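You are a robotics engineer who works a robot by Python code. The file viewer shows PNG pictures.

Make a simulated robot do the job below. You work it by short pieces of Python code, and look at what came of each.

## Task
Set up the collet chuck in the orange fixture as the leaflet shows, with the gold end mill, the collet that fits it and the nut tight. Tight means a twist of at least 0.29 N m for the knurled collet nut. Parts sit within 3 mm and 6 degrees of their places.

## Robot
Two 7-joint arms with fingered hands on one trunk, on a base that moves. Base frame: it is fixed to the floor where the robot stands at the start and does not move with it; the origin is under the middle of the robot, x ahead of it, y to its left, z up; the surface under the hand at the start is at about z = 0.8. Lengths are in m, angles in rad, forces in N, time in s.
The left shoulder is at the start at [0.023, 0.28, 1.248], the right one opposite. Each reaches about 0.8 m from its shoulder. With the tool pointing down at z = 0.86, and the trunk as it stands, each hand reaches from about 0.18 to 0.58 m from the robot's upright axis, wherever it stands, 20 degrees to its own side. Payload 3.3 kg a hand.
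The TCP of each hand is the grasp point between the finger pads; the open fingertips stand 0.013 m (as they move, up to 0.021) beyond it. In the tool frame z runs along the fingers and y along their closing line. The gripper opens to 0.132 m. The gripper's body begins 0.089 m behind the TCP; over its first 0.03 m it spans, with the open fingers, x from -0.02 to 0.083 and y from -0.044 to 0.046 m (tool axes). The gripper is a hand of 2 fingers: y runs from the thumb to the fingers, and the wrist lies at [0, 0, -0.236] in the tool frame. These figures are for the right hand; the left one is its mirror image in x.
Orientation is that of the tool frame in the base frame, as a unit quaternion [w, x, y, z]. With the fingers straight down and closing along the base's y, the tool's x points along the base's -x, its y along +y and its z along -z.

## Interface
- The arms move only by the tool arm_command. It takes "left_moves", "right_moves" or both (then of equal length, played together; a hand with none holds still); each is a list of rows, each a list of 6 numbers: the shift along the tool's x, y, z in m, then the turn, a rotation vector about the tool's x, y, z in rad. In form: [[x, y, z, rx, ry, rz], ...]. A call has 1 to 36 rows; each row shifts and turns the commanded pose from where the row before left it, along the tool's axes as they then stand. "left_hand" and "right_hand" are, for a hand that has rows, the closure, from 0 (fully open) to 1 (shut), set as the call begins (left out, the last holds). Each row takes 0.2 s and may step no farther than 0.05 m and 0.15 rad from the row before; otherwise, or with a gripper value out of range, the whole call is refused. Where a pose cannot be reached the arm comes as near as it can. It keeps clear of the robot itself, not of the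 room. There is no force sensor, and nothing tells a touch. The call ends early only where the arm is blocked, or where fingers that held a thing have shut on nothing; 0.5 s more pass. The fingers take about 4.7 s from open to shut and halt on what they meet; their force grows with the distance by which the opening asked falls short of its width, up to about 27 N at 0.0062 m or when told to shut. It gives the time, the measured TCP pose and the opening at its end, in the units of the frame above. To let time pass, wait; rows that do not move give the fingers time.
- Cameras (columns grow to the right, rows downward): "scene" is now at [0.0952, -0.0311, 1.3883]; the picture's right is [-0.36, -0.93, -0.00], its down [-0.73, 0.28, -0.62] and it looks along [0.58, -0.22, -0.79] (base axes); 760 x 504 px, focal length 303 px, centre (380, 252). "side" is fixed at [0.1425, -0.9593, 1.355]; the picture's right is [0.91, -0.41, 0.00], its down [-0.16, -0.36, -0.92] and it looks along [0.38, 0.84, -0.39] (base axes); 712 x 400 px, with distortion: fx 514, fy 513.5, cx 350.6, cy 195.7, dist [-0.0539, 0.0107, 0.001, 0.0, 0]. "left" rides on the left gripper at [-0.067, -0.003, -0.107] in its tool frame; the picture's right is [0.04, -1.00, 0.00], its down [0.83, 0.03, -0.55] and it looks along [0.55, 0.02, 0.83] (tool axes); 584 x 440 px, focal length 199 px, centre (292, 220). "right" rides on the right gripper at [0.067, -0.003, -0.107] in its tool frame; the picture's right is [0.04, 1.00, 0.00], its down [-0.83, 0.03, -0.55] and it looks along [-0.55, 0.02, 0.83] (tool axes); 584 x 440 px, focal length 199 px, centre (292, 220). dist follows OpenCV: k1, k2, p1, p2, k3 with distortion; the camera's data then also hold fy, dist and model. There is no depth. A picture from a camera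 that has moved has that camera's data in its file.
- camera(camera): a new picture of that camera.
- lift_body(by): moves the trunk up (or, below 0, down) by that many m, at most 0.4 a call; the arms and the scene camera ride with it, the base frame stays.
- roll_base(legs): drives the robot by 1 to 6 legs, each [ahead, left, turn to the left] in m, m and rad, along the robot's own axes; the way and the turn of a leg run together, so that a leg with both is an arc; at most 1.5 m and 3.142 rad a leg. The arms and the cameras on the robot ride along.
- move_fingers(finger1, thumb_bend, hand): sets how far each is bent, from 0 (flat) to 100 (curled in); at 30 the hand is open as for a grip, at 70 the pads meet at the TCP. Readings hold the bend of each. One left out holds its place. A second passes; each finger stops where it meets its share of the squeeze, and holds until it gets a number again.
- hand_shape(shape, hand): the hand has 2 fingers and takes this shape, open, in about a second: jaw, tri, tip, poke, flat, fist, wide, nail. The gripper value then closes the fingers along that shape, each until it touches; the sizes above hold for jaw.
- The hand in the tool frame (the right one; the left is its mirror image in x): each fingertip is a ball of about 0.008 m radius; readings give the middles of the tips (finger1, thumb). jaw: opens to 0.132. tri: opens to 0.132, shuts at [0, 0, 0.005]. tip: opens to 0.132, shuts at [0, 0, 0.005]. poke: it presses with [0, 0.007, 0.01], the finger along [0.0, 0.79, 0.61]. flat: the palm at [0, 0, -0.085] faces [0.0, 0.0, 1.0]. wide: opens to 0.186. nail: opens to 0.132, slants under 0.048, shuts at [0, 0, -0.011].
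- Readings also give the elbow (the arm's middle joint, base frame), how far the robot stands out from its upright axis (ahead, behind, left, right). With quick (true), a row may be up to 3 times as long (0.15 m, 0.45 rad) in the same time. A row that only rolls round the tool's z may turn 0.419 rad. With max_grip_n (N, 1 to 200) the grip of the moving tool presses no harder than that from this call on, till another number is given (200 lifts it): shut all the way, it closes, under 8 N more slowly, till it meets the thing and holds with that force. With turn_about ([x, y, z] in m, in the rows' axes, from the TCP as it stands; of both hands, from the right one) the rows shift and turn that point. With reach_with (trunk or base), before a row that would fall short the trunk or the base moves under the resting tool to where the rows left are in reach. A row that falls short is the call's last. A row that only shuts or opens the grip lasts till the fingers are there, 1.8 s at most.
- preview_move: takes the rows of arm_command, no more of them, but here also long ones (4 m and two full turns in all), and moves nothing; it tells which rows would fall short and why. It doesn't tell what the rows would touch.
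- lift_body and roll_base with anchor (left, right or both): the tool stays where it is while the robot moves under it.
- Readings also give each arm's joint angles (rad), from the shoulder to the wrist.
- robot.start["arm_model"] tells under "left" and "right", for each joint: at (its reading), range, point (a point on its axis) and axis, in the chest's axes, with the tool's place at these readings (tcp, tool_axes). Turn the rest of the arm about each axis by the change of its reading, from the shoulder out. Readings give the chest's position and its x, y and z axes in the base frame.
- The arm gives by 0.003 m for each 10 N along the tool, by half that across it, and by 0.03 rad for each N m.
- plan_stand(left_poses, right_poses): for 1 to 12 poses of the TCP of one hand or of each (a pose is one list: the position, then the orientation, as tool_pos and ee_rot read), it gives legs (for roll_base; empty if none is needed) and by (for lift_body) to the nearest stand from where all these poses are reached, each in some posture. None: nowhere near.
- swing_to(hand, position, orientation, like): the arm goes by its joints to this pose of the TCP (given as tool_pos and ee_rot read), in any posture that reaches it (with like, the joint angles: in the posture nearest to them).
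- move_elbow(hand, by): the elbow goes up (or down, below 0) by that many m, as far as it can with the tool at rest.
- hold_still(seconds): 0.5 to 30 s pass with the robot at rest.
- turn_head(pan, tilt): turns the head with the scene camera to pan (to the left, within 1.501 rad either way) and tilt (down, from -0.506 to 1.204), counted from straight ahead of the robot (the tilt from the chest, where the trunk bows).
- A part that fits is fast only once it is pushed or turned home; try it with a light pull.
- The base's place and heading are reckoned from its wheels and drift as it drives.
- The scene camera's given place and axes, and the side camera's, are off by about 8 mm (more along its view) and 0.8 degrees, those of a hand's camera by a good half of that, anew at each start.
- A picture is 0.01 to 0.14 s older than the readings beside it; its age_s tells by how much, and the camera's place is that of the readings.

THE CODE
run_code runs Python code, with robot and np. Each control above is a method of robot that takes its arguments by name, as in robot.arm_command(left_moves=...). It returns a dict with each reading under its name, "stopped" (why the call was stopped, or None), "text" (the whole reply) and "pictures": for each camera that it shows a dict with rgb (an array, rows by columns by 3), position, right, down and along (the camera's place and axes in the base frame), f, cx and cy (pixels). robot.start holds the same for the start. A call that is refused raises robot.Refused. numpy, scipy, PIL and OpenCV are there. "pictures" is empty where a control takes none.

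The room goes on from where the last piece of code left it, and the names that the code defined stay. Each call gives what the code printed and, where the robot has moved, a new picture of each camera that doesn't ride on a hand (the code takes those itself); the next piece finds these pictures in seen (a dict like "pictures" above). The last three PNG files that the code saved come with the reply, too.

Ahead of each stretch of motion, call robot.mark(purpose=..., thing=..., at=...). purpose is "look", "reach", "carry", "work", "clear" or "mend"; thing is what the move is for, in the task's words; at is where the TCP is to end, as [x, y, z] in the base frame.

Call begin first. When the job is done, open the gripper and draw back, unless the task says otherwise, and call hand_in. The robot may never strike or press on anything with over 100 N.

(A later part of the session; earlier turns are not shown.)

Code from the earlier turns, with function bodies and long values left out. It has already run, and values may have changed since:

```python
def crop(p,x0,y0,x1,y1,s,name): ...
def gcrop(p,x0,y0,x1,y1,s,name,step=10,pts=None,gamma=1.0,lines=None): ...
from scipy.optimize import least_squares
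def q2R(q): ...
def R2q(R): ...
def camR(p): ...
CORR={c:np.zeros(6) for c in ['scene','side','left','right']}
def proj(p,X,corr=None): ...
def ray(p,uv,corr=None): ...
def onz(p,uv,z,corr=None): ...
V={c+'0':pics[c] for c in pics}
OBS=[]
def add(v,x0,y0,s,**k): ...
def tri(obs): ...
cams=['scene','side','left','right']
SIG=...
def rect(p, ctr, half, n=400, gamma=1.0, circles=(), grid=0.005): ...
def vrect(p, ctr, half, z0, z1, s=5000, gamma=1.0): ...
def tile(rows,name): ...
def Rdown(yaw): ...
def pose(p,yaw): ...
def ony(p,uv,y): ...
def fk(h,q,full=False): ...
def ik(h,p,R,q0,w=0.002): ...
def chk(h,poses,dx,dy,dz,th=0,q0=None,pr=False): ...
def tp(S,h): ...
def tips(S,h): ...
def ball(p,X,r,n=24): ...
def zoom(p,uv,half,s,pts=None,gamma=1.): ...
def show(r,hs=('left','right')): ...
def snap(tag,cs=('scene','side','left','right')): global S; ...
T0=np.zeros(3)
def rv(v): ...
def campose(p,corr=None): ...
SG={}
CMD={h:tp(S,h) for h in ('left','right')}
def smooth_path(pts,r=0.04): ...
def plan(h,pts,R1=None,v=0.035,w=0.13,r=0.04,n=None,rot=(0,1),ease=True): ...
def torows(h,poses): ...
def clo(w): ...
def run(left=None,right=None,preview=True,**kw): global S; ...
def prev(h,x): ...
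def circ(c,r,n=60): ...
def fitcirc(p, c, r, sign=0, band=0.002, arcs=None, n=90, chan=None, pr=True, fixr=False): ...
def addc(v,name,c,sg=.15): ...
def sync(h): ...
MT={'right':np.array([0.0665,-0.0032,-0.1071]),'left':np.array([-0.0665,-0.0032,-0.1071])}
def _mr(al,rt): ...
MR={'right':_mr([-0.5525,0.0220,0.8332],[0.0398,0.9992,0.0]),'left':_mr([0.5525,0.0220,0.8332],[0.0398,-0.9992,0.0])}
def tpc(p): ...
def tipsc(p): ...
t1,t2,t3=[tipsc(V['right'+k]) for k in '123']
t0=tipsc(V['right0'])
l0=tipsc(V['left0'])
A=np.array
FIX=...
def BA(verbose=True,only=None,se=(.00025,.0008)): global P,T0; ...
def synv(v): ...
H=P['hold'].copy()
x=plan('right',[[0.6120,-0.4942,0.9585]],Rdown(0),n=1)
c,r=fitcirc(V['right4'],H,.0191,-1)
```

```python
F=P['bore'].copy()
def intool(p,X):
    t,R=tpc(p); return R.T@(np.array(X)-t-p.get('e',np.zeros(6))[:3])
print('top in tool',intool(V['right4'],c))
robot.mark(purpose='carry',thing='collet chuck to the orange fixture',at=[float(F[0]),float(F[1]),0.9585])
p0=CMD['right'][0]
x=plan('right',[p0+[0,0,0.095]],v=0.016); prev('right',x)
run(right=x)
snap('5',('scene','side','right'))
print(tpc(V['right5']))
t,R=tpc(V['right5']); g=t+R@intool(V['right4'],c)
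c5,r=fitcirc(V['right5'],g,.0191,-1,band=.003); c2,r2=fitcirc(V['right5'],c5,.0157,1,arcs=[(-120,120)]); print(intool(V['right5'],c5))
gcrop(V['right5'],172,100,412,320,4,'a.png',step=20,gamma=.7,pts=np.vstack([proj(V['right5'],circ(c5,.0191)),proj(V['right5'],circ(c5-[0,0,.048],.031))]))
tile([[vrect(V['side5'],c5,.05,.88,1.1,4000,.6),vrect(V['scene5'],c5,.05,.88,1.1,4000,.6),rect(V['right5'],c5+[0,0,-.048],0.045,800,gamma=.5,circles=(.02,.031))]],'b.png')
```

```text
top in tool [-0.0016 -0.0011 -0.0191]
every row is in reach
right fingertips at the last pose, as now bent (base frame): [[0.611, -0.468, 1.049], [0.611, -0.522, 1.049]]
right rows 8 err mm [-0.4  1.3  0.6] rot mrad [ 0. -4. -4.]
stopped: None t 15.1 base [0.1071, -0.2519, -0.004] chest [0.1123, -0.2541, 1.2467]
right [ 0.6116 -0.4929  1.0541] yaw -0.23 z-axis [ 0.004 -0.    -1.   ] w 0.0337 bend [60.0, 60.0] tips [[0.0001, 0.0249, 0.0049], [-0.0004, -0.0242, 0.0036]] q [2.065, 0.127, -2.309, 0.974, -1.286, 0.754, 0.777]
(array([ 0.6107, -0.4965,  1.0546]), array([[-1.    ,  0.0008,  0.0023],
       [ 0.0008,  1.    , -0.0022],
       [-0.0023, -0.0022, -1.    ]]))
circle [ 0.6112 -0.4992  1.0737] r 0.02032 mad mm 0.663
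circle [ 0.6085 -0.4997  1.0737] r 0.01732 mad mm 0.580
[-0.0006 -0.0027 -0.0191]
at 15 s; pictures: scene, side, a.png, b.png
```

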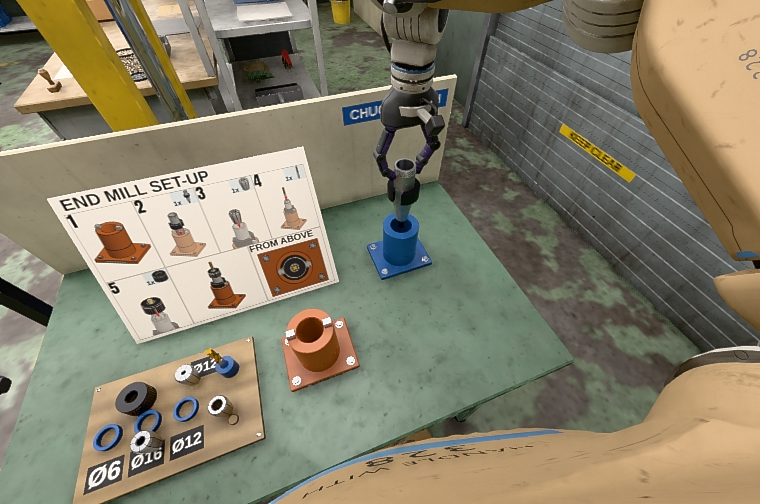

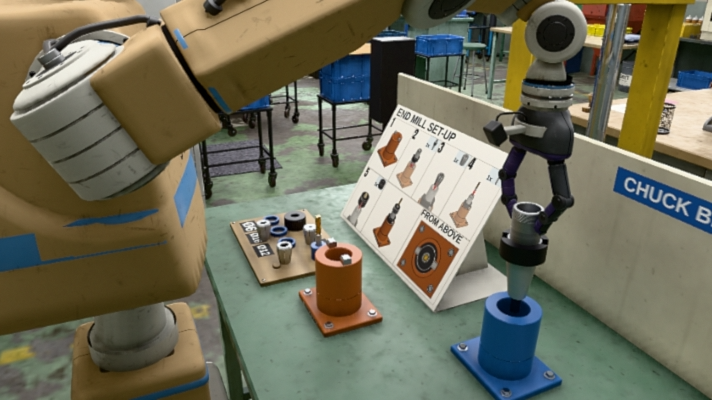

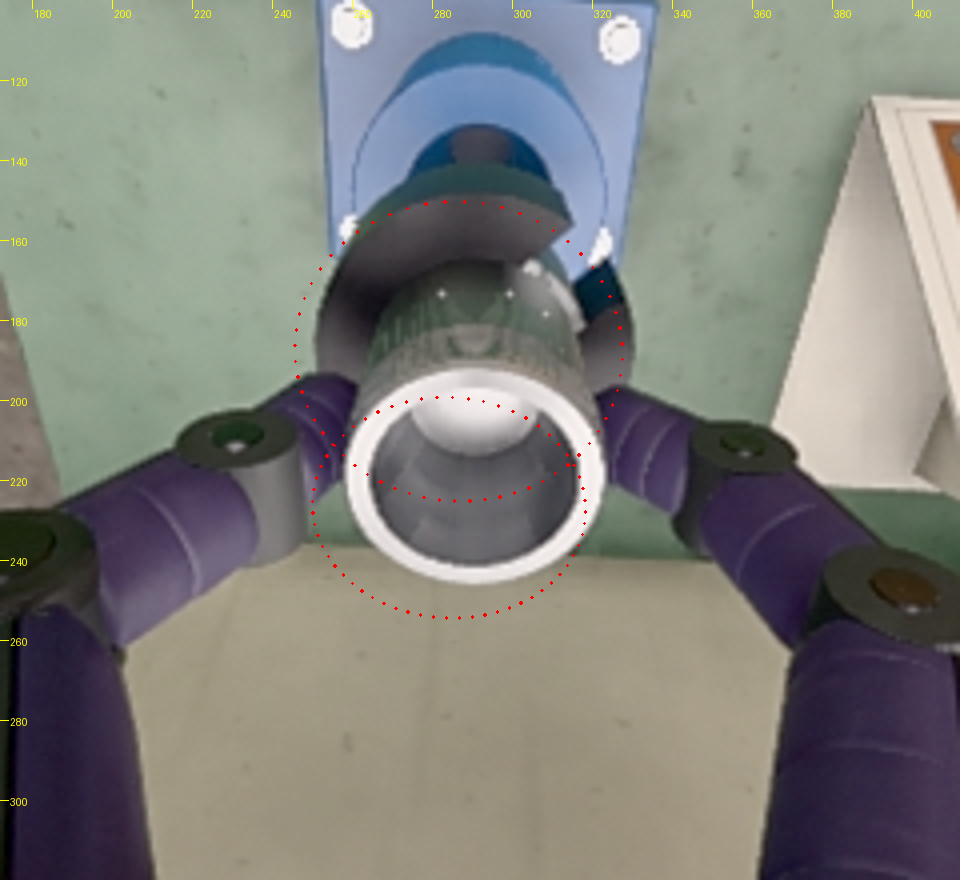

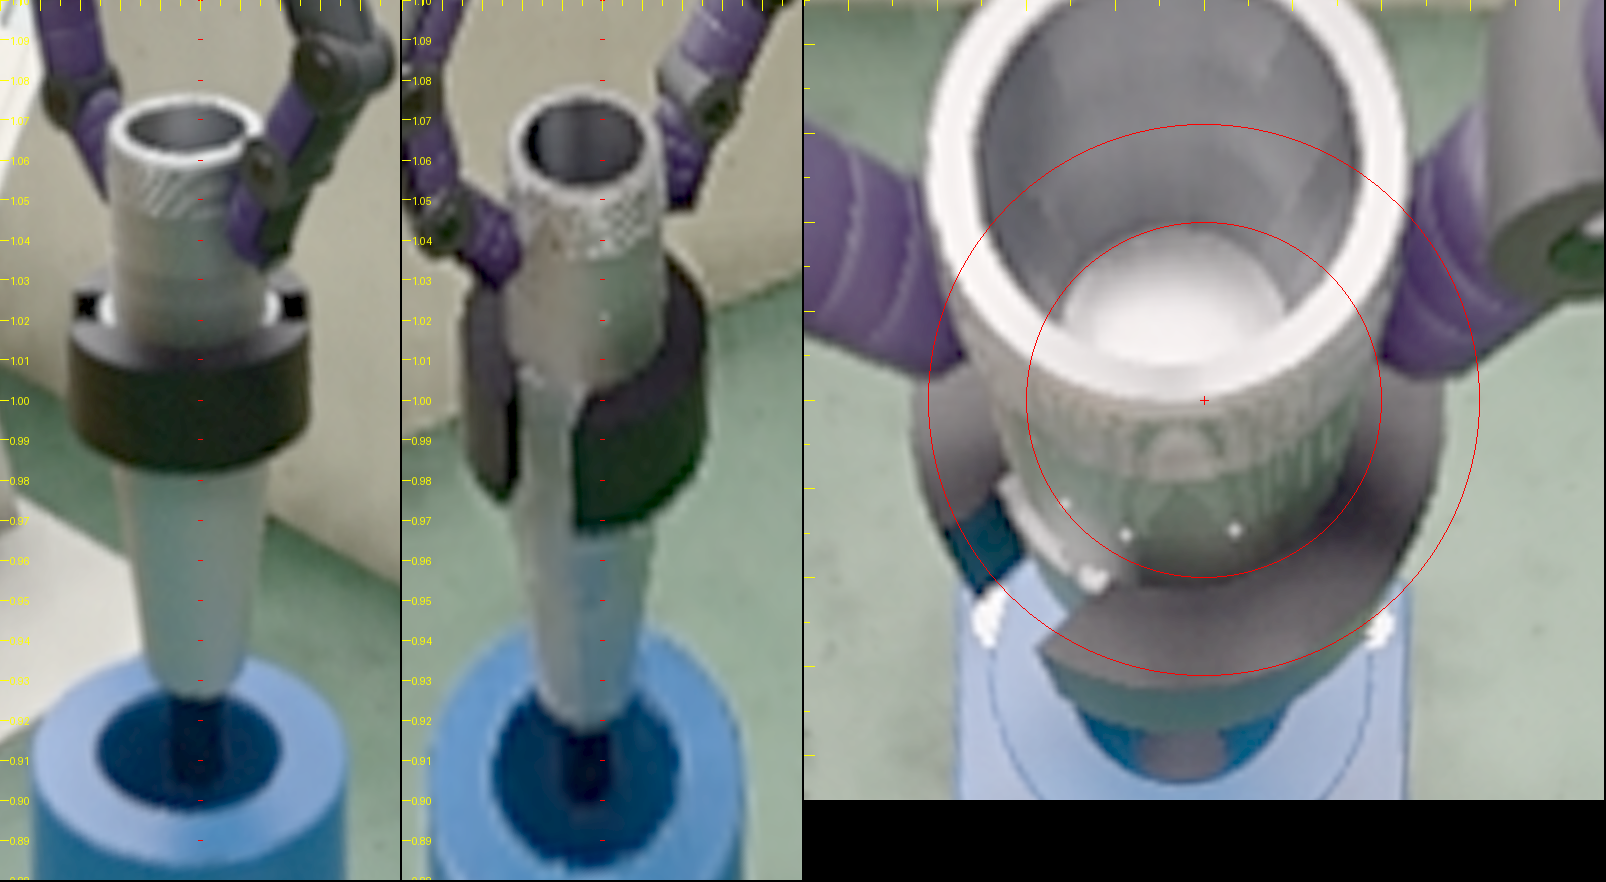

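```python
def fitring(p,uv,z,r0,r1,dz=.004):
    # solve depth so that mean radius matches
    c=onz(p,uv,z)
    for it in range(3):
        ca,ra=fitcirc(p,c,r0,-1,pr=False); cb,rb=fitcirc(p,ca,r1,1,arcs=[(-120,120)],pr=False)
        C,_=campose(p); c=C+(ca-C)*(r0+r1)/(ra+rb)
    return c
c4=fitring(V['right4'],(172+461/4,100+512/4),0.98,.0190,.01569)
c5=fitring(V['right5'],(172+475/4,100+475/4),1.068,.0191,.01565)
print(c4,intool(V['right4'],c4),c5,intool(V['right5'],c5))
tile([[vrect(V['side5'],c5,.05,.88,1.1,4000,.6),vrect(V['scene5'],c5,.05,.88,1.1,4000,.6),rect(V['right5'],c5+[0,0,-.048],0.045,800,gamma=.5,circles=(.02,.031))]],'b.png')
tile([[rect(V['right4'],c4+[0,0,-.048],0.045,800,gamma=.5,circles=(.02,.031)),rect(V['right3'],H+[0,0,-.048],0.045,800,gamma=.5,circles=(.02,.031))]],'a.png')
```

```text
[ 0.6098 -0.495   0.9817] [-0.0003 -0.0011 -0.0208] [ 0.6108 -0.4957  1.0659] [-0.0002  0.0007 -0.0112]
at 15 s; pictures: b.png, a.png
```

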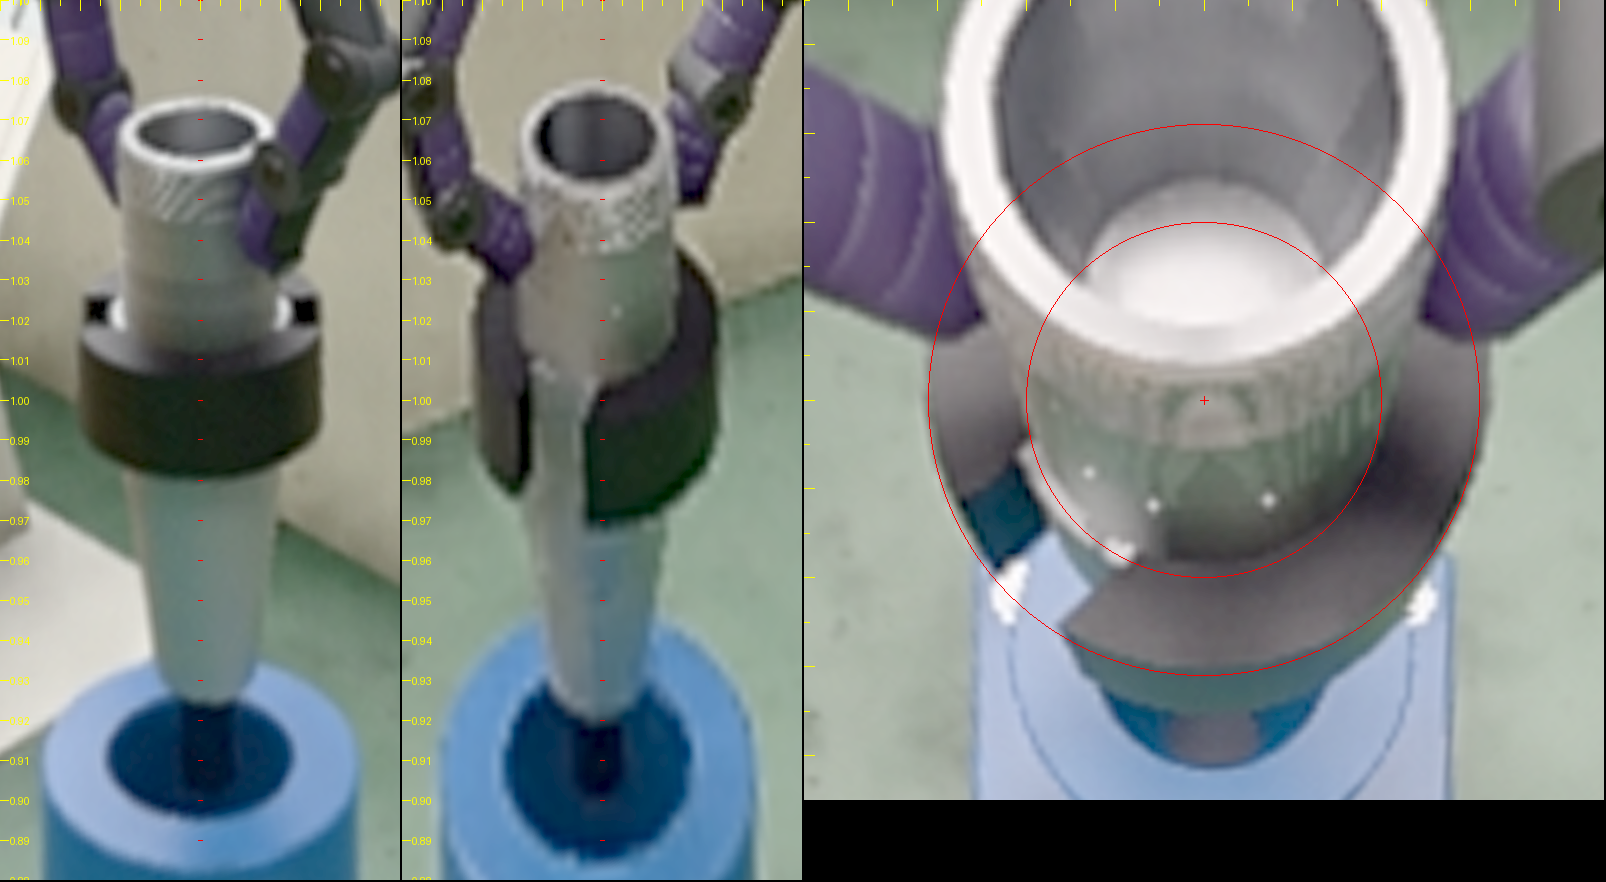

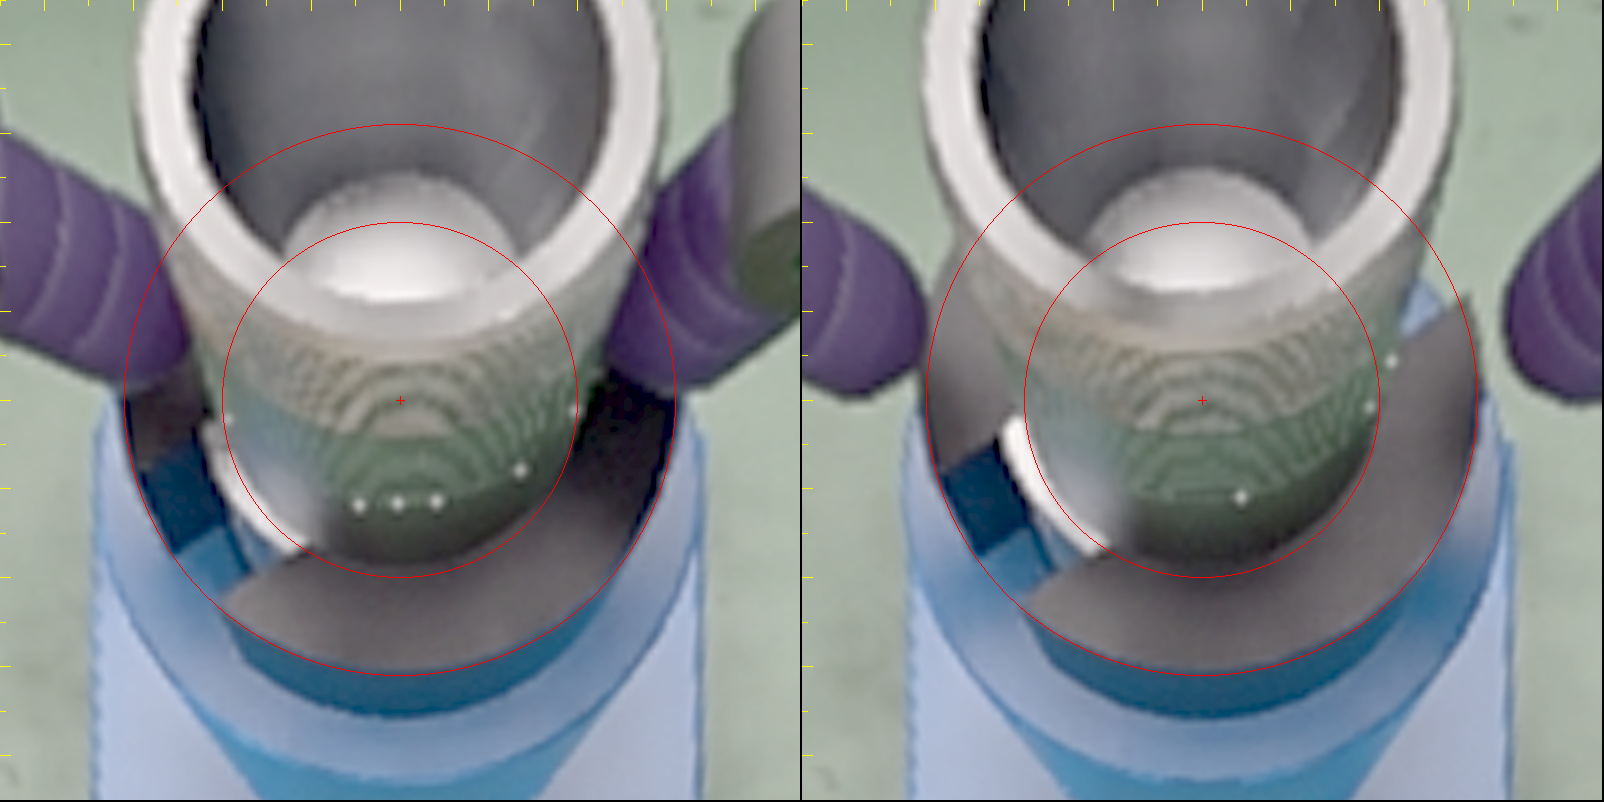

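```python
S=robot.hold_still(seconds=1.0); show(S,['right'])
snap('6',('scene','side','right'))
c6=fitring(V['right6'],(172+475/4,100+475/4),1.066,.0191,.01565); print(tpc(V['right6'])[0],c6,intool(V['right6'],c6))
tile([[vrect(V['side6'],c6,.05,.88,1.1,4000,.6),vrect(V['scene6'],c6,.05,.88,1.1,4000,.6),rect(V['right6'],c6+[0,0,-.048],0.045,800,gamma=.5,circles=(.02,.031))]],'b.png')
```

```text
stopped: None t 16.1 base [0.1071, -0.2519, -0.004] chest [0.1123, -0.2541, 1.2467]
right [ 0.6114 -0.4926  1.0542] yaw -0.23 z-axis [ 0.004 -0.    -1.   ] w 0.0337 bend [60.0, 60.0] tips [[0.0001, 0.0249, 0.0049], [-0.0004, -0.0242, 0.0036]] q [2.065, 0.127, -2.307, 0.974, -1.286, 0.756, 0.778]
[ 0.6104 -0.4961  1.0548] [ 0.6107 -0.4954  1.0659] [-0.0003  0.0007 -0.0111]
at 16 s; pictures: scene, side, b.png
```

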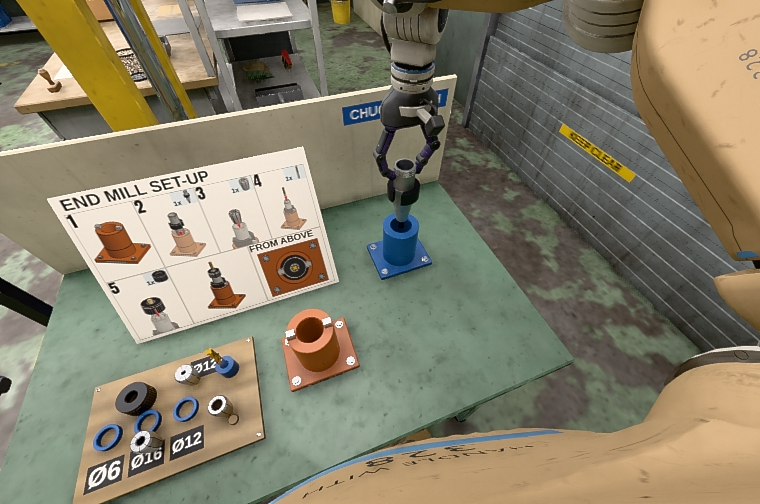

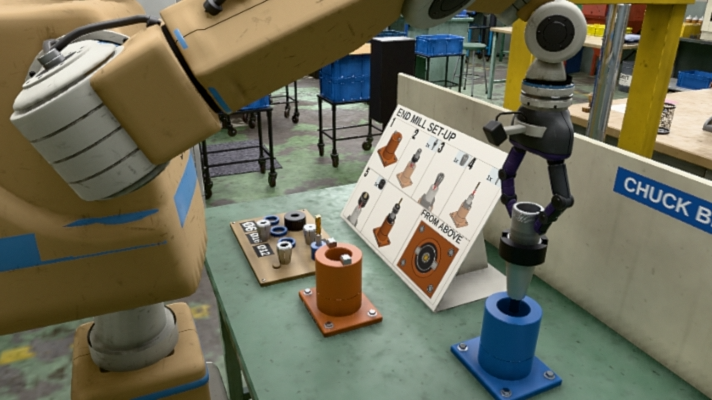

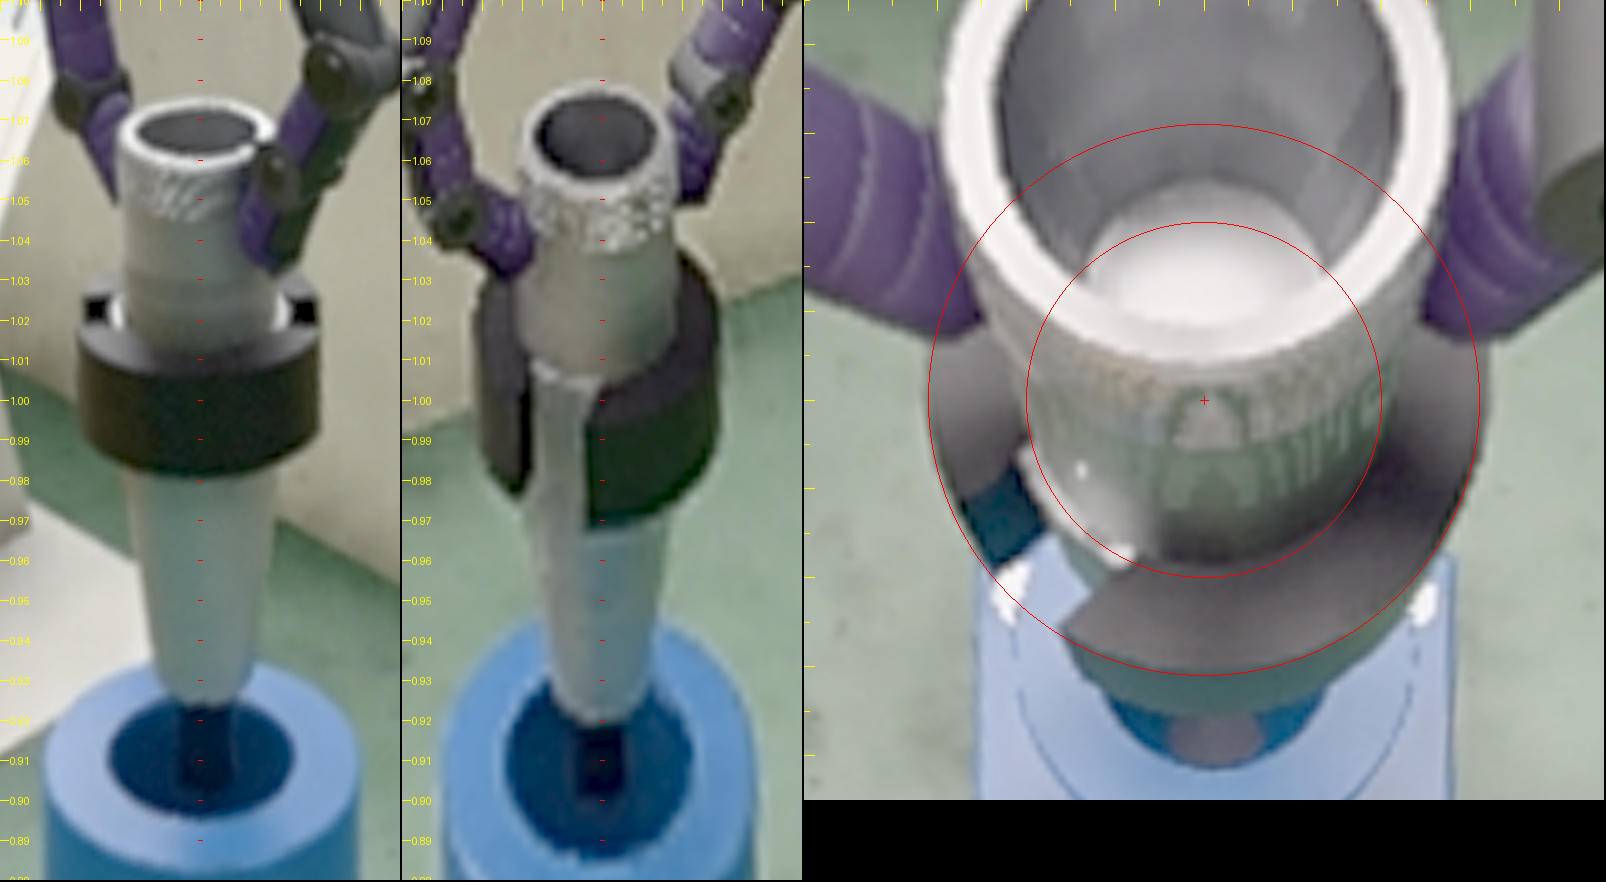

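```python
p0=CMD['right'][0]
x=plan('right',[[p0[0],p0[1],1.088],[F[0],F[1],1.092],[F[0],F[1],1.04]],Rdown(-41.7),v=0.02,r=[0.018,0.018],rot=(.08,.85))
t=prev('right',x)
if t.startswith('every row'):
    run(right=x)
    snap('7',('scene','side','right'))
    c7=fitring(V['right7'],(172+475/4,100+475/4),1.051,.0191,.01565); print(tpc(V['right7'])[0],c7,intool(V['right7'],c7))
    tile([[vrect(V['side7'],F,.05,.86,1.08,4000,.6),vrect(V['scene7'],F,.05,.86,1.08,4000,.6),rect(V['right7'],c7+[0,0,-.048],0.045,800,gamma=.5,circles=(.02,.031))]],'b.png')
    gcrop(V['right7'],172,60,412,280,4,'a.png',step=20,gamma=.7,pts=np.vstack([proj(V['right7'],circ(F,.04)),proj(V['right7'],circ(F,.0235)),proj(V['right7'],np.array(list(P.values())))]))
```

```text
every row is in reach
right fingertips at the last pose, as now bent (base frame): [[0.46, -0.235, 1.035], [0.427, -0.272, 1.036]]
right rows 21 err mm [ 0.1784 -0.3012  0.1   ] rot mrad [ 0.     -0.      2.0691]
stopped: None t 21.4 base [0.1071, -0.2519, -0.004] chest [0.1111, -0.2515, 1.2473]
right [ 0.4439 -0.2542  1.0401] yaw -41.58 z-axis [ 0.  0. -1.] w 0.0337 bend [60.0, 60.0] tips [[0.0001, 0.0249, 0.0049], [-0.0004, -0.0242, 0.0036]] q [2.133, -0.187, -1.866, 1.531, -1.183, 0.55, 2.468]
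[ 0.4435 -0.2534  1.0397] [ 0.4438 -0.2529  1.0512] [ 0.0001  0.0006 -0.0115]
at 21 s; pictures: scene, side, b.png, a.png
```

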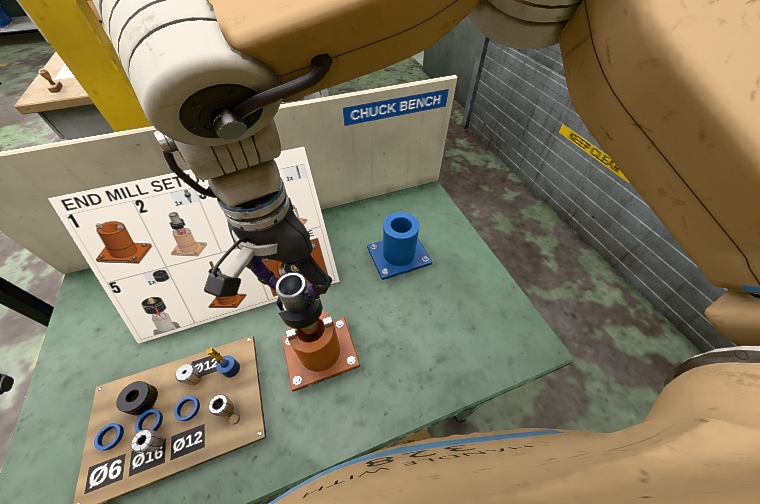

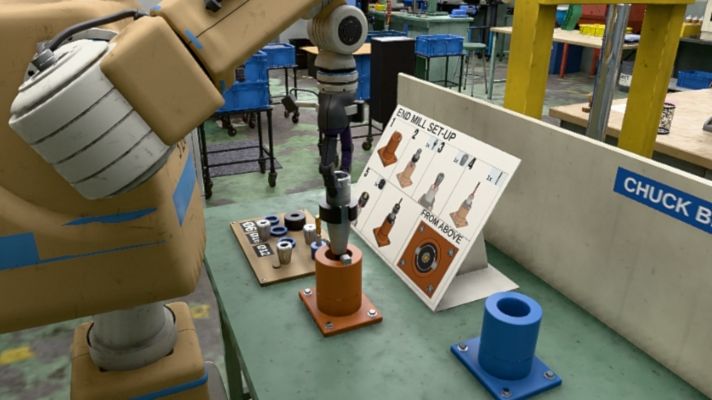

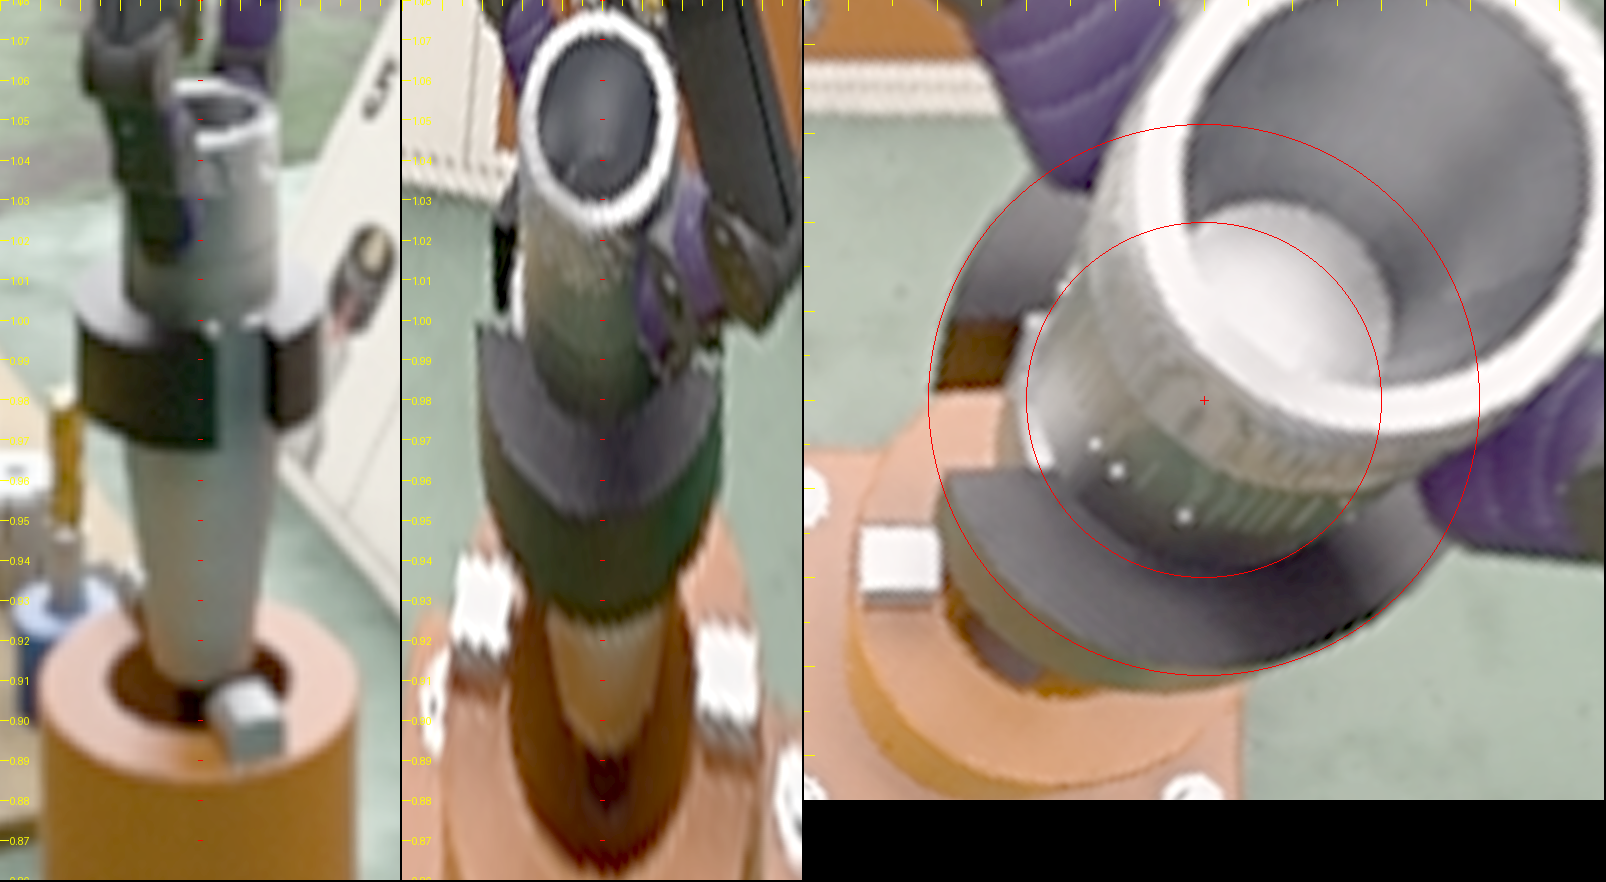

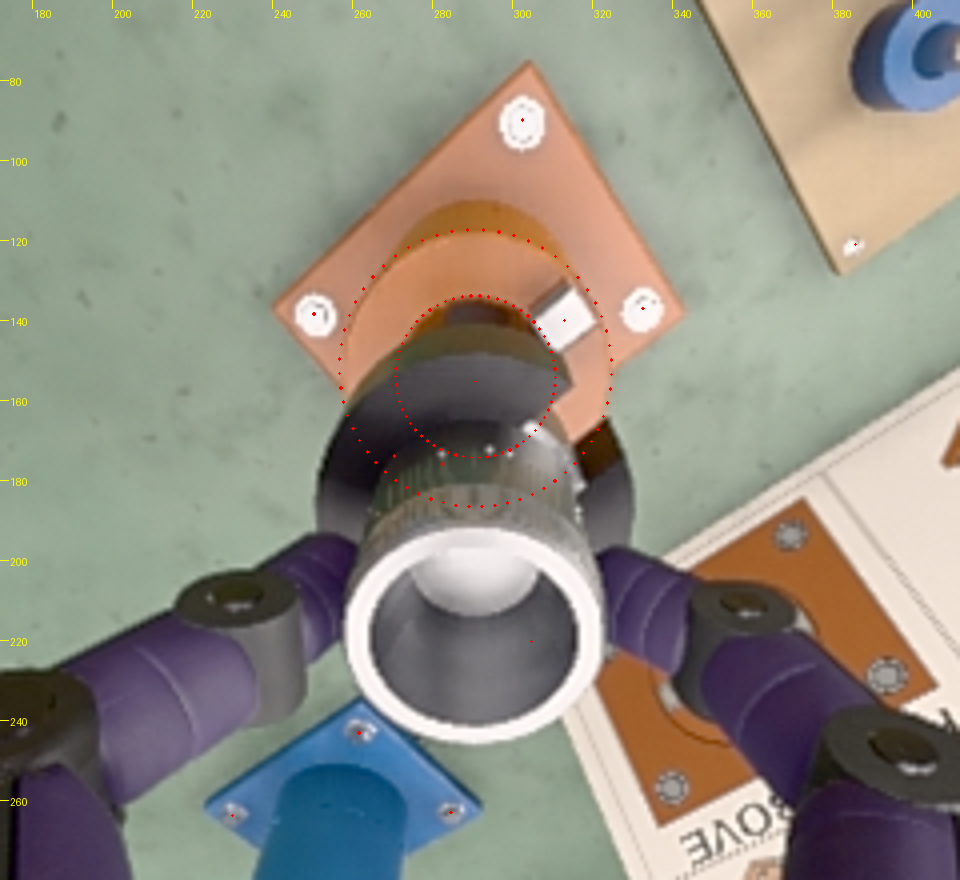

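```python
add('right7',172,60,4,fNL=(522,122),fNR=(316,315),fFL=(643,309),kL=(565,320),sFR=(854,246),bNL=(360,731),bNR=(234,814),bFL=(451,812))
p0=CMD['right'][0]
x=plan('right',[[p0[0],p0[1]-.0005,0.988]],Rdown(-42.1),v=0.015,ease=False)
x+= [(np.array([p0[0],p0[1]-.0005,z]),Rdown(-42.1)) for z in (.982,.977,.973,.970,.968,.967)]
run(right=x)
snap('8',('scene','side','right'))
c8=fitring(V['right8'],(172+475/4,100+478/4),0.979,.0191,.01565); print(tpc(V['right8'])[0],c8,intool(V['right8'],c8))
tile([[vrect(V['side8'],F,.05,.86,1.02,5000,.6),vrect(V['scene8'],F,.05,.86,1.02,5000,.6),vrect(V['side1'],H,.05,.86,1.02,5000,.6)]],'b.png')
gcrop(V['right8'],172,60,412,280,4,'a.png',step=20,gamma=.7,pts=np.vstack([proj(V['right8'],circ(F,.04)),proj(V['right8'],circ(c8,.0191)),proj(V['right8'],np.array(list(P.values())))]))
```

```text
right rows 10 err mm [0.4784 0.2988 2.    ] rot mrad [-1.1479  2.5842  2.7328]
stopped: None t 23.7 base [0.1071, -0.2519, -0.004] chest [0.1106, -0.2521, 1.2483]
right [ 0.4442 -0.2541  0.969 ] yaw -41.94 z-axis [-0.0026 -0.0012 -1.    ] w 0.0335 bend [60.0, 60.0] tips [[0.0, 0.0234, 0.005], [-0.0004, -0.0242, 0.0036]] q [1.965, -0.215, -1.957, 1.534, -1.114, 0.386, 2.498]
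[ 0.443  -0.2538  0.9694] [ 0.4434 -0.2539  0.9806] [-0.0004  0.0001 -0.0112]
at 24 s; pictures: scene, side, b.png, a.png
```

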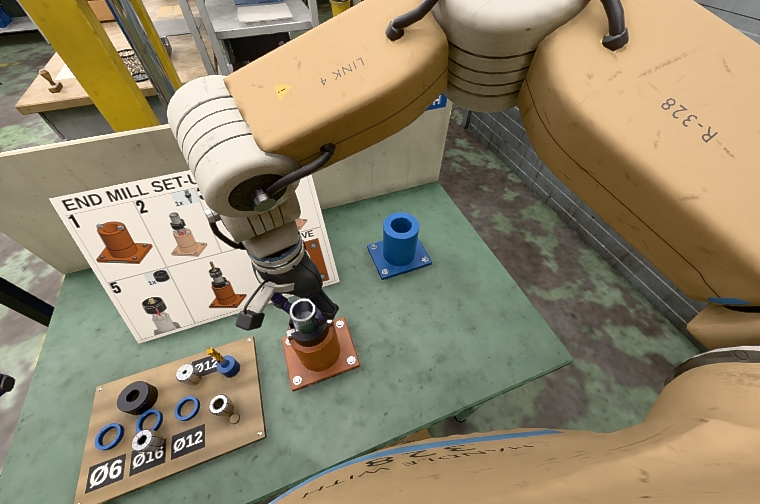

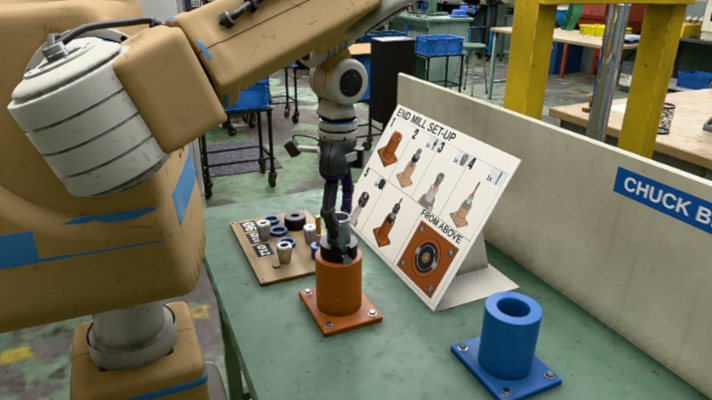

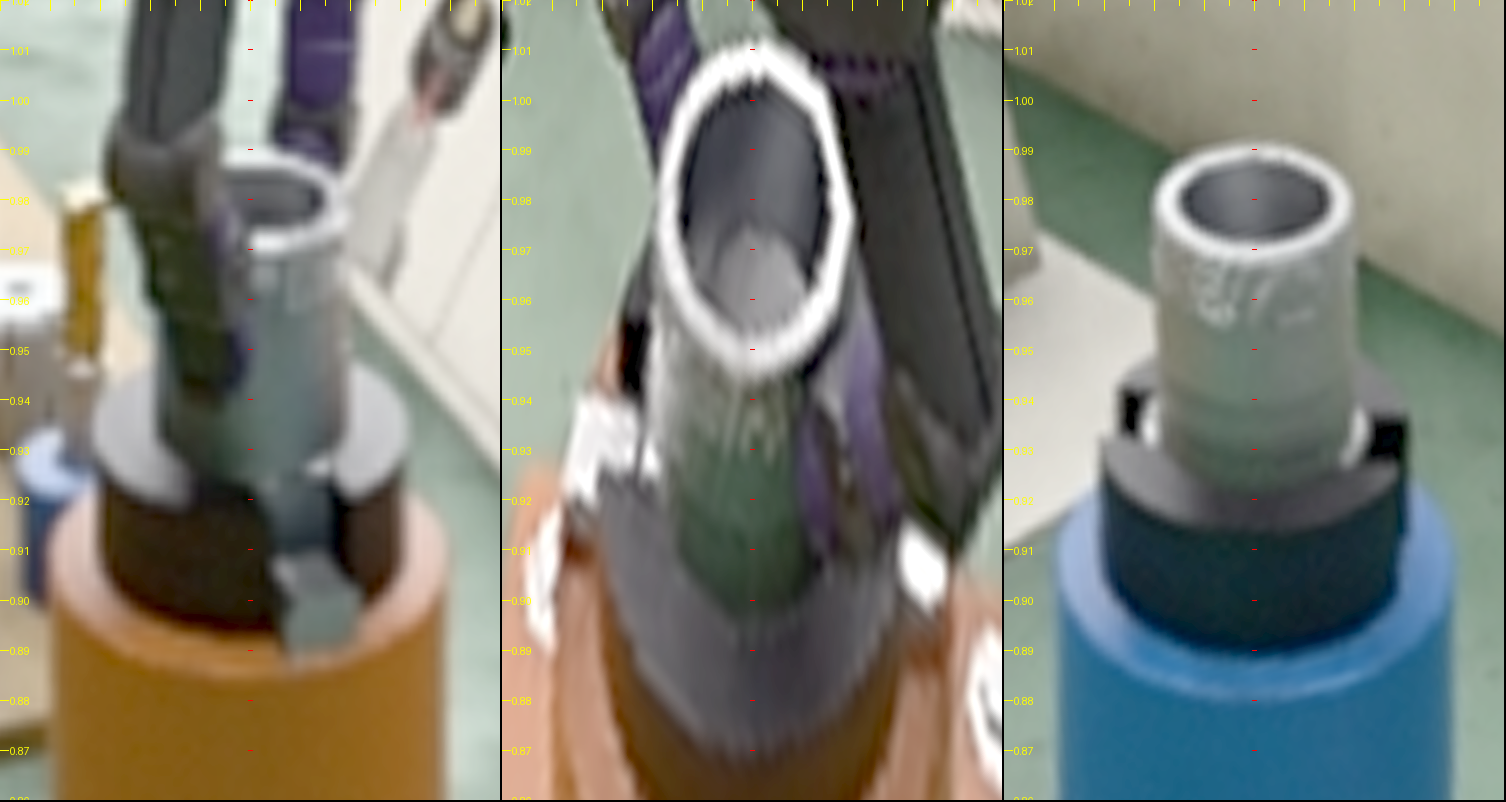

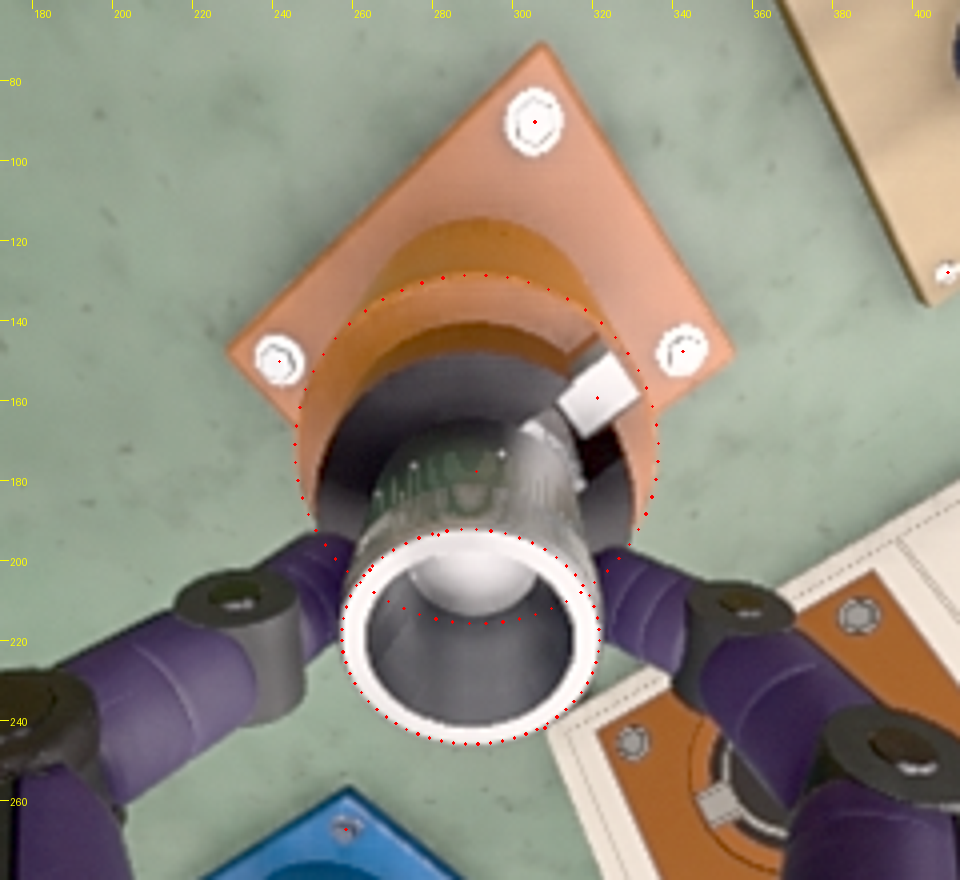

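```python
add('right8',172,60,4,fNL=(534,122),fNR=(280,361),fFL=(682,351),kL=(598,395),sFR=(947,273),bNL=(347,828))
addc('right8','top',c8)
robot.mark(purpose='clear',thing='collet chuck in the orange fixture',at=[0.43,-0.53,1.12])
p0,R0=CMD['right']
x=[(p0+[0,0,.001],R0),(p0+[0,0,.002],R0),(p0+[0,0,.002],R0),(p0+[0,0,.002],R0)]
run(right=x,right_hand=clo(0.065))
if S['right_gripper_width']>0.048:
    x=plan('right',[[p0[0],p0[1],1.05],[0.43,-0.53,1.12]],Rdown(-10),v=0.04,r=0.035,rot=(.15,1))
    run(right=x)
snap('9')
tile([[vrect(V['side9'],F,.05,.86,1.02,5000,.6),rect(V['scene9'],[F[0],F[1],.98],.04,500,circles=(.0157,.0191)),vrect(V['side9'],P['c12'],.025,.79,.87,8000,.6)],[vrect(V['scene9'],P['c12'],.025,.78,.88,6000,.6),vrect(V['right9'],P['c12'],.025,.78,.88,6000,.6),vrect(V['scene9'],P['c16'],.025,.78,.88,6000,.6),vrect(V['side9'],P['c16'],.025,.78,.88,6000,.6),vrect(V['right9'],P['c16'],.025,.78,.88,6000,.6)]],'a.png')
```

```text
right rows 4 err mm [0.0784 0.0988 0.7   ] rot mrad [-1.1479  2.5842  2.7328]
stopped: None t 25.5 base [0.1071, -0.2519, -0.004] chest [0.1101, -0.2522, 1.2482]
right [ 0.4438 -0.2543  0.9697] yaw -41.94 z-axis [-0.0026 -0.0012 -1.    ] w 0.0657 bend [50.0, 50.0] tips [[0.0003, 0.0409, 0.0055], [0.0004, -0.041, 0.0046]] q [1.965, -0.215, -1.955, 1.532, -1.115, 0.387, 2.496]
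right rows 11 err mm [-1.3  0.4  0.5] rot mrad [ 0.      0.     -1.7162]
stopped: None t 28.9 base [0.1071, -0.2519, -0.004] chest [0.1104, -0.2531, 1.2471]
right [ 0.4287 -0.5296  1.1205] yaw -10.10 z-axis [ 0.  0. -1.] w 0.0656 bend [50.0, 50.0] tips [[0.0003, 0.0409, 0.0055], [0.0004, -0.041, 0.0046]] q [2.546, 0.639, -2.14, 2.086, -1.269, 0.674, 1.506]
at 29 s; pictures: scene, side, a.png
```

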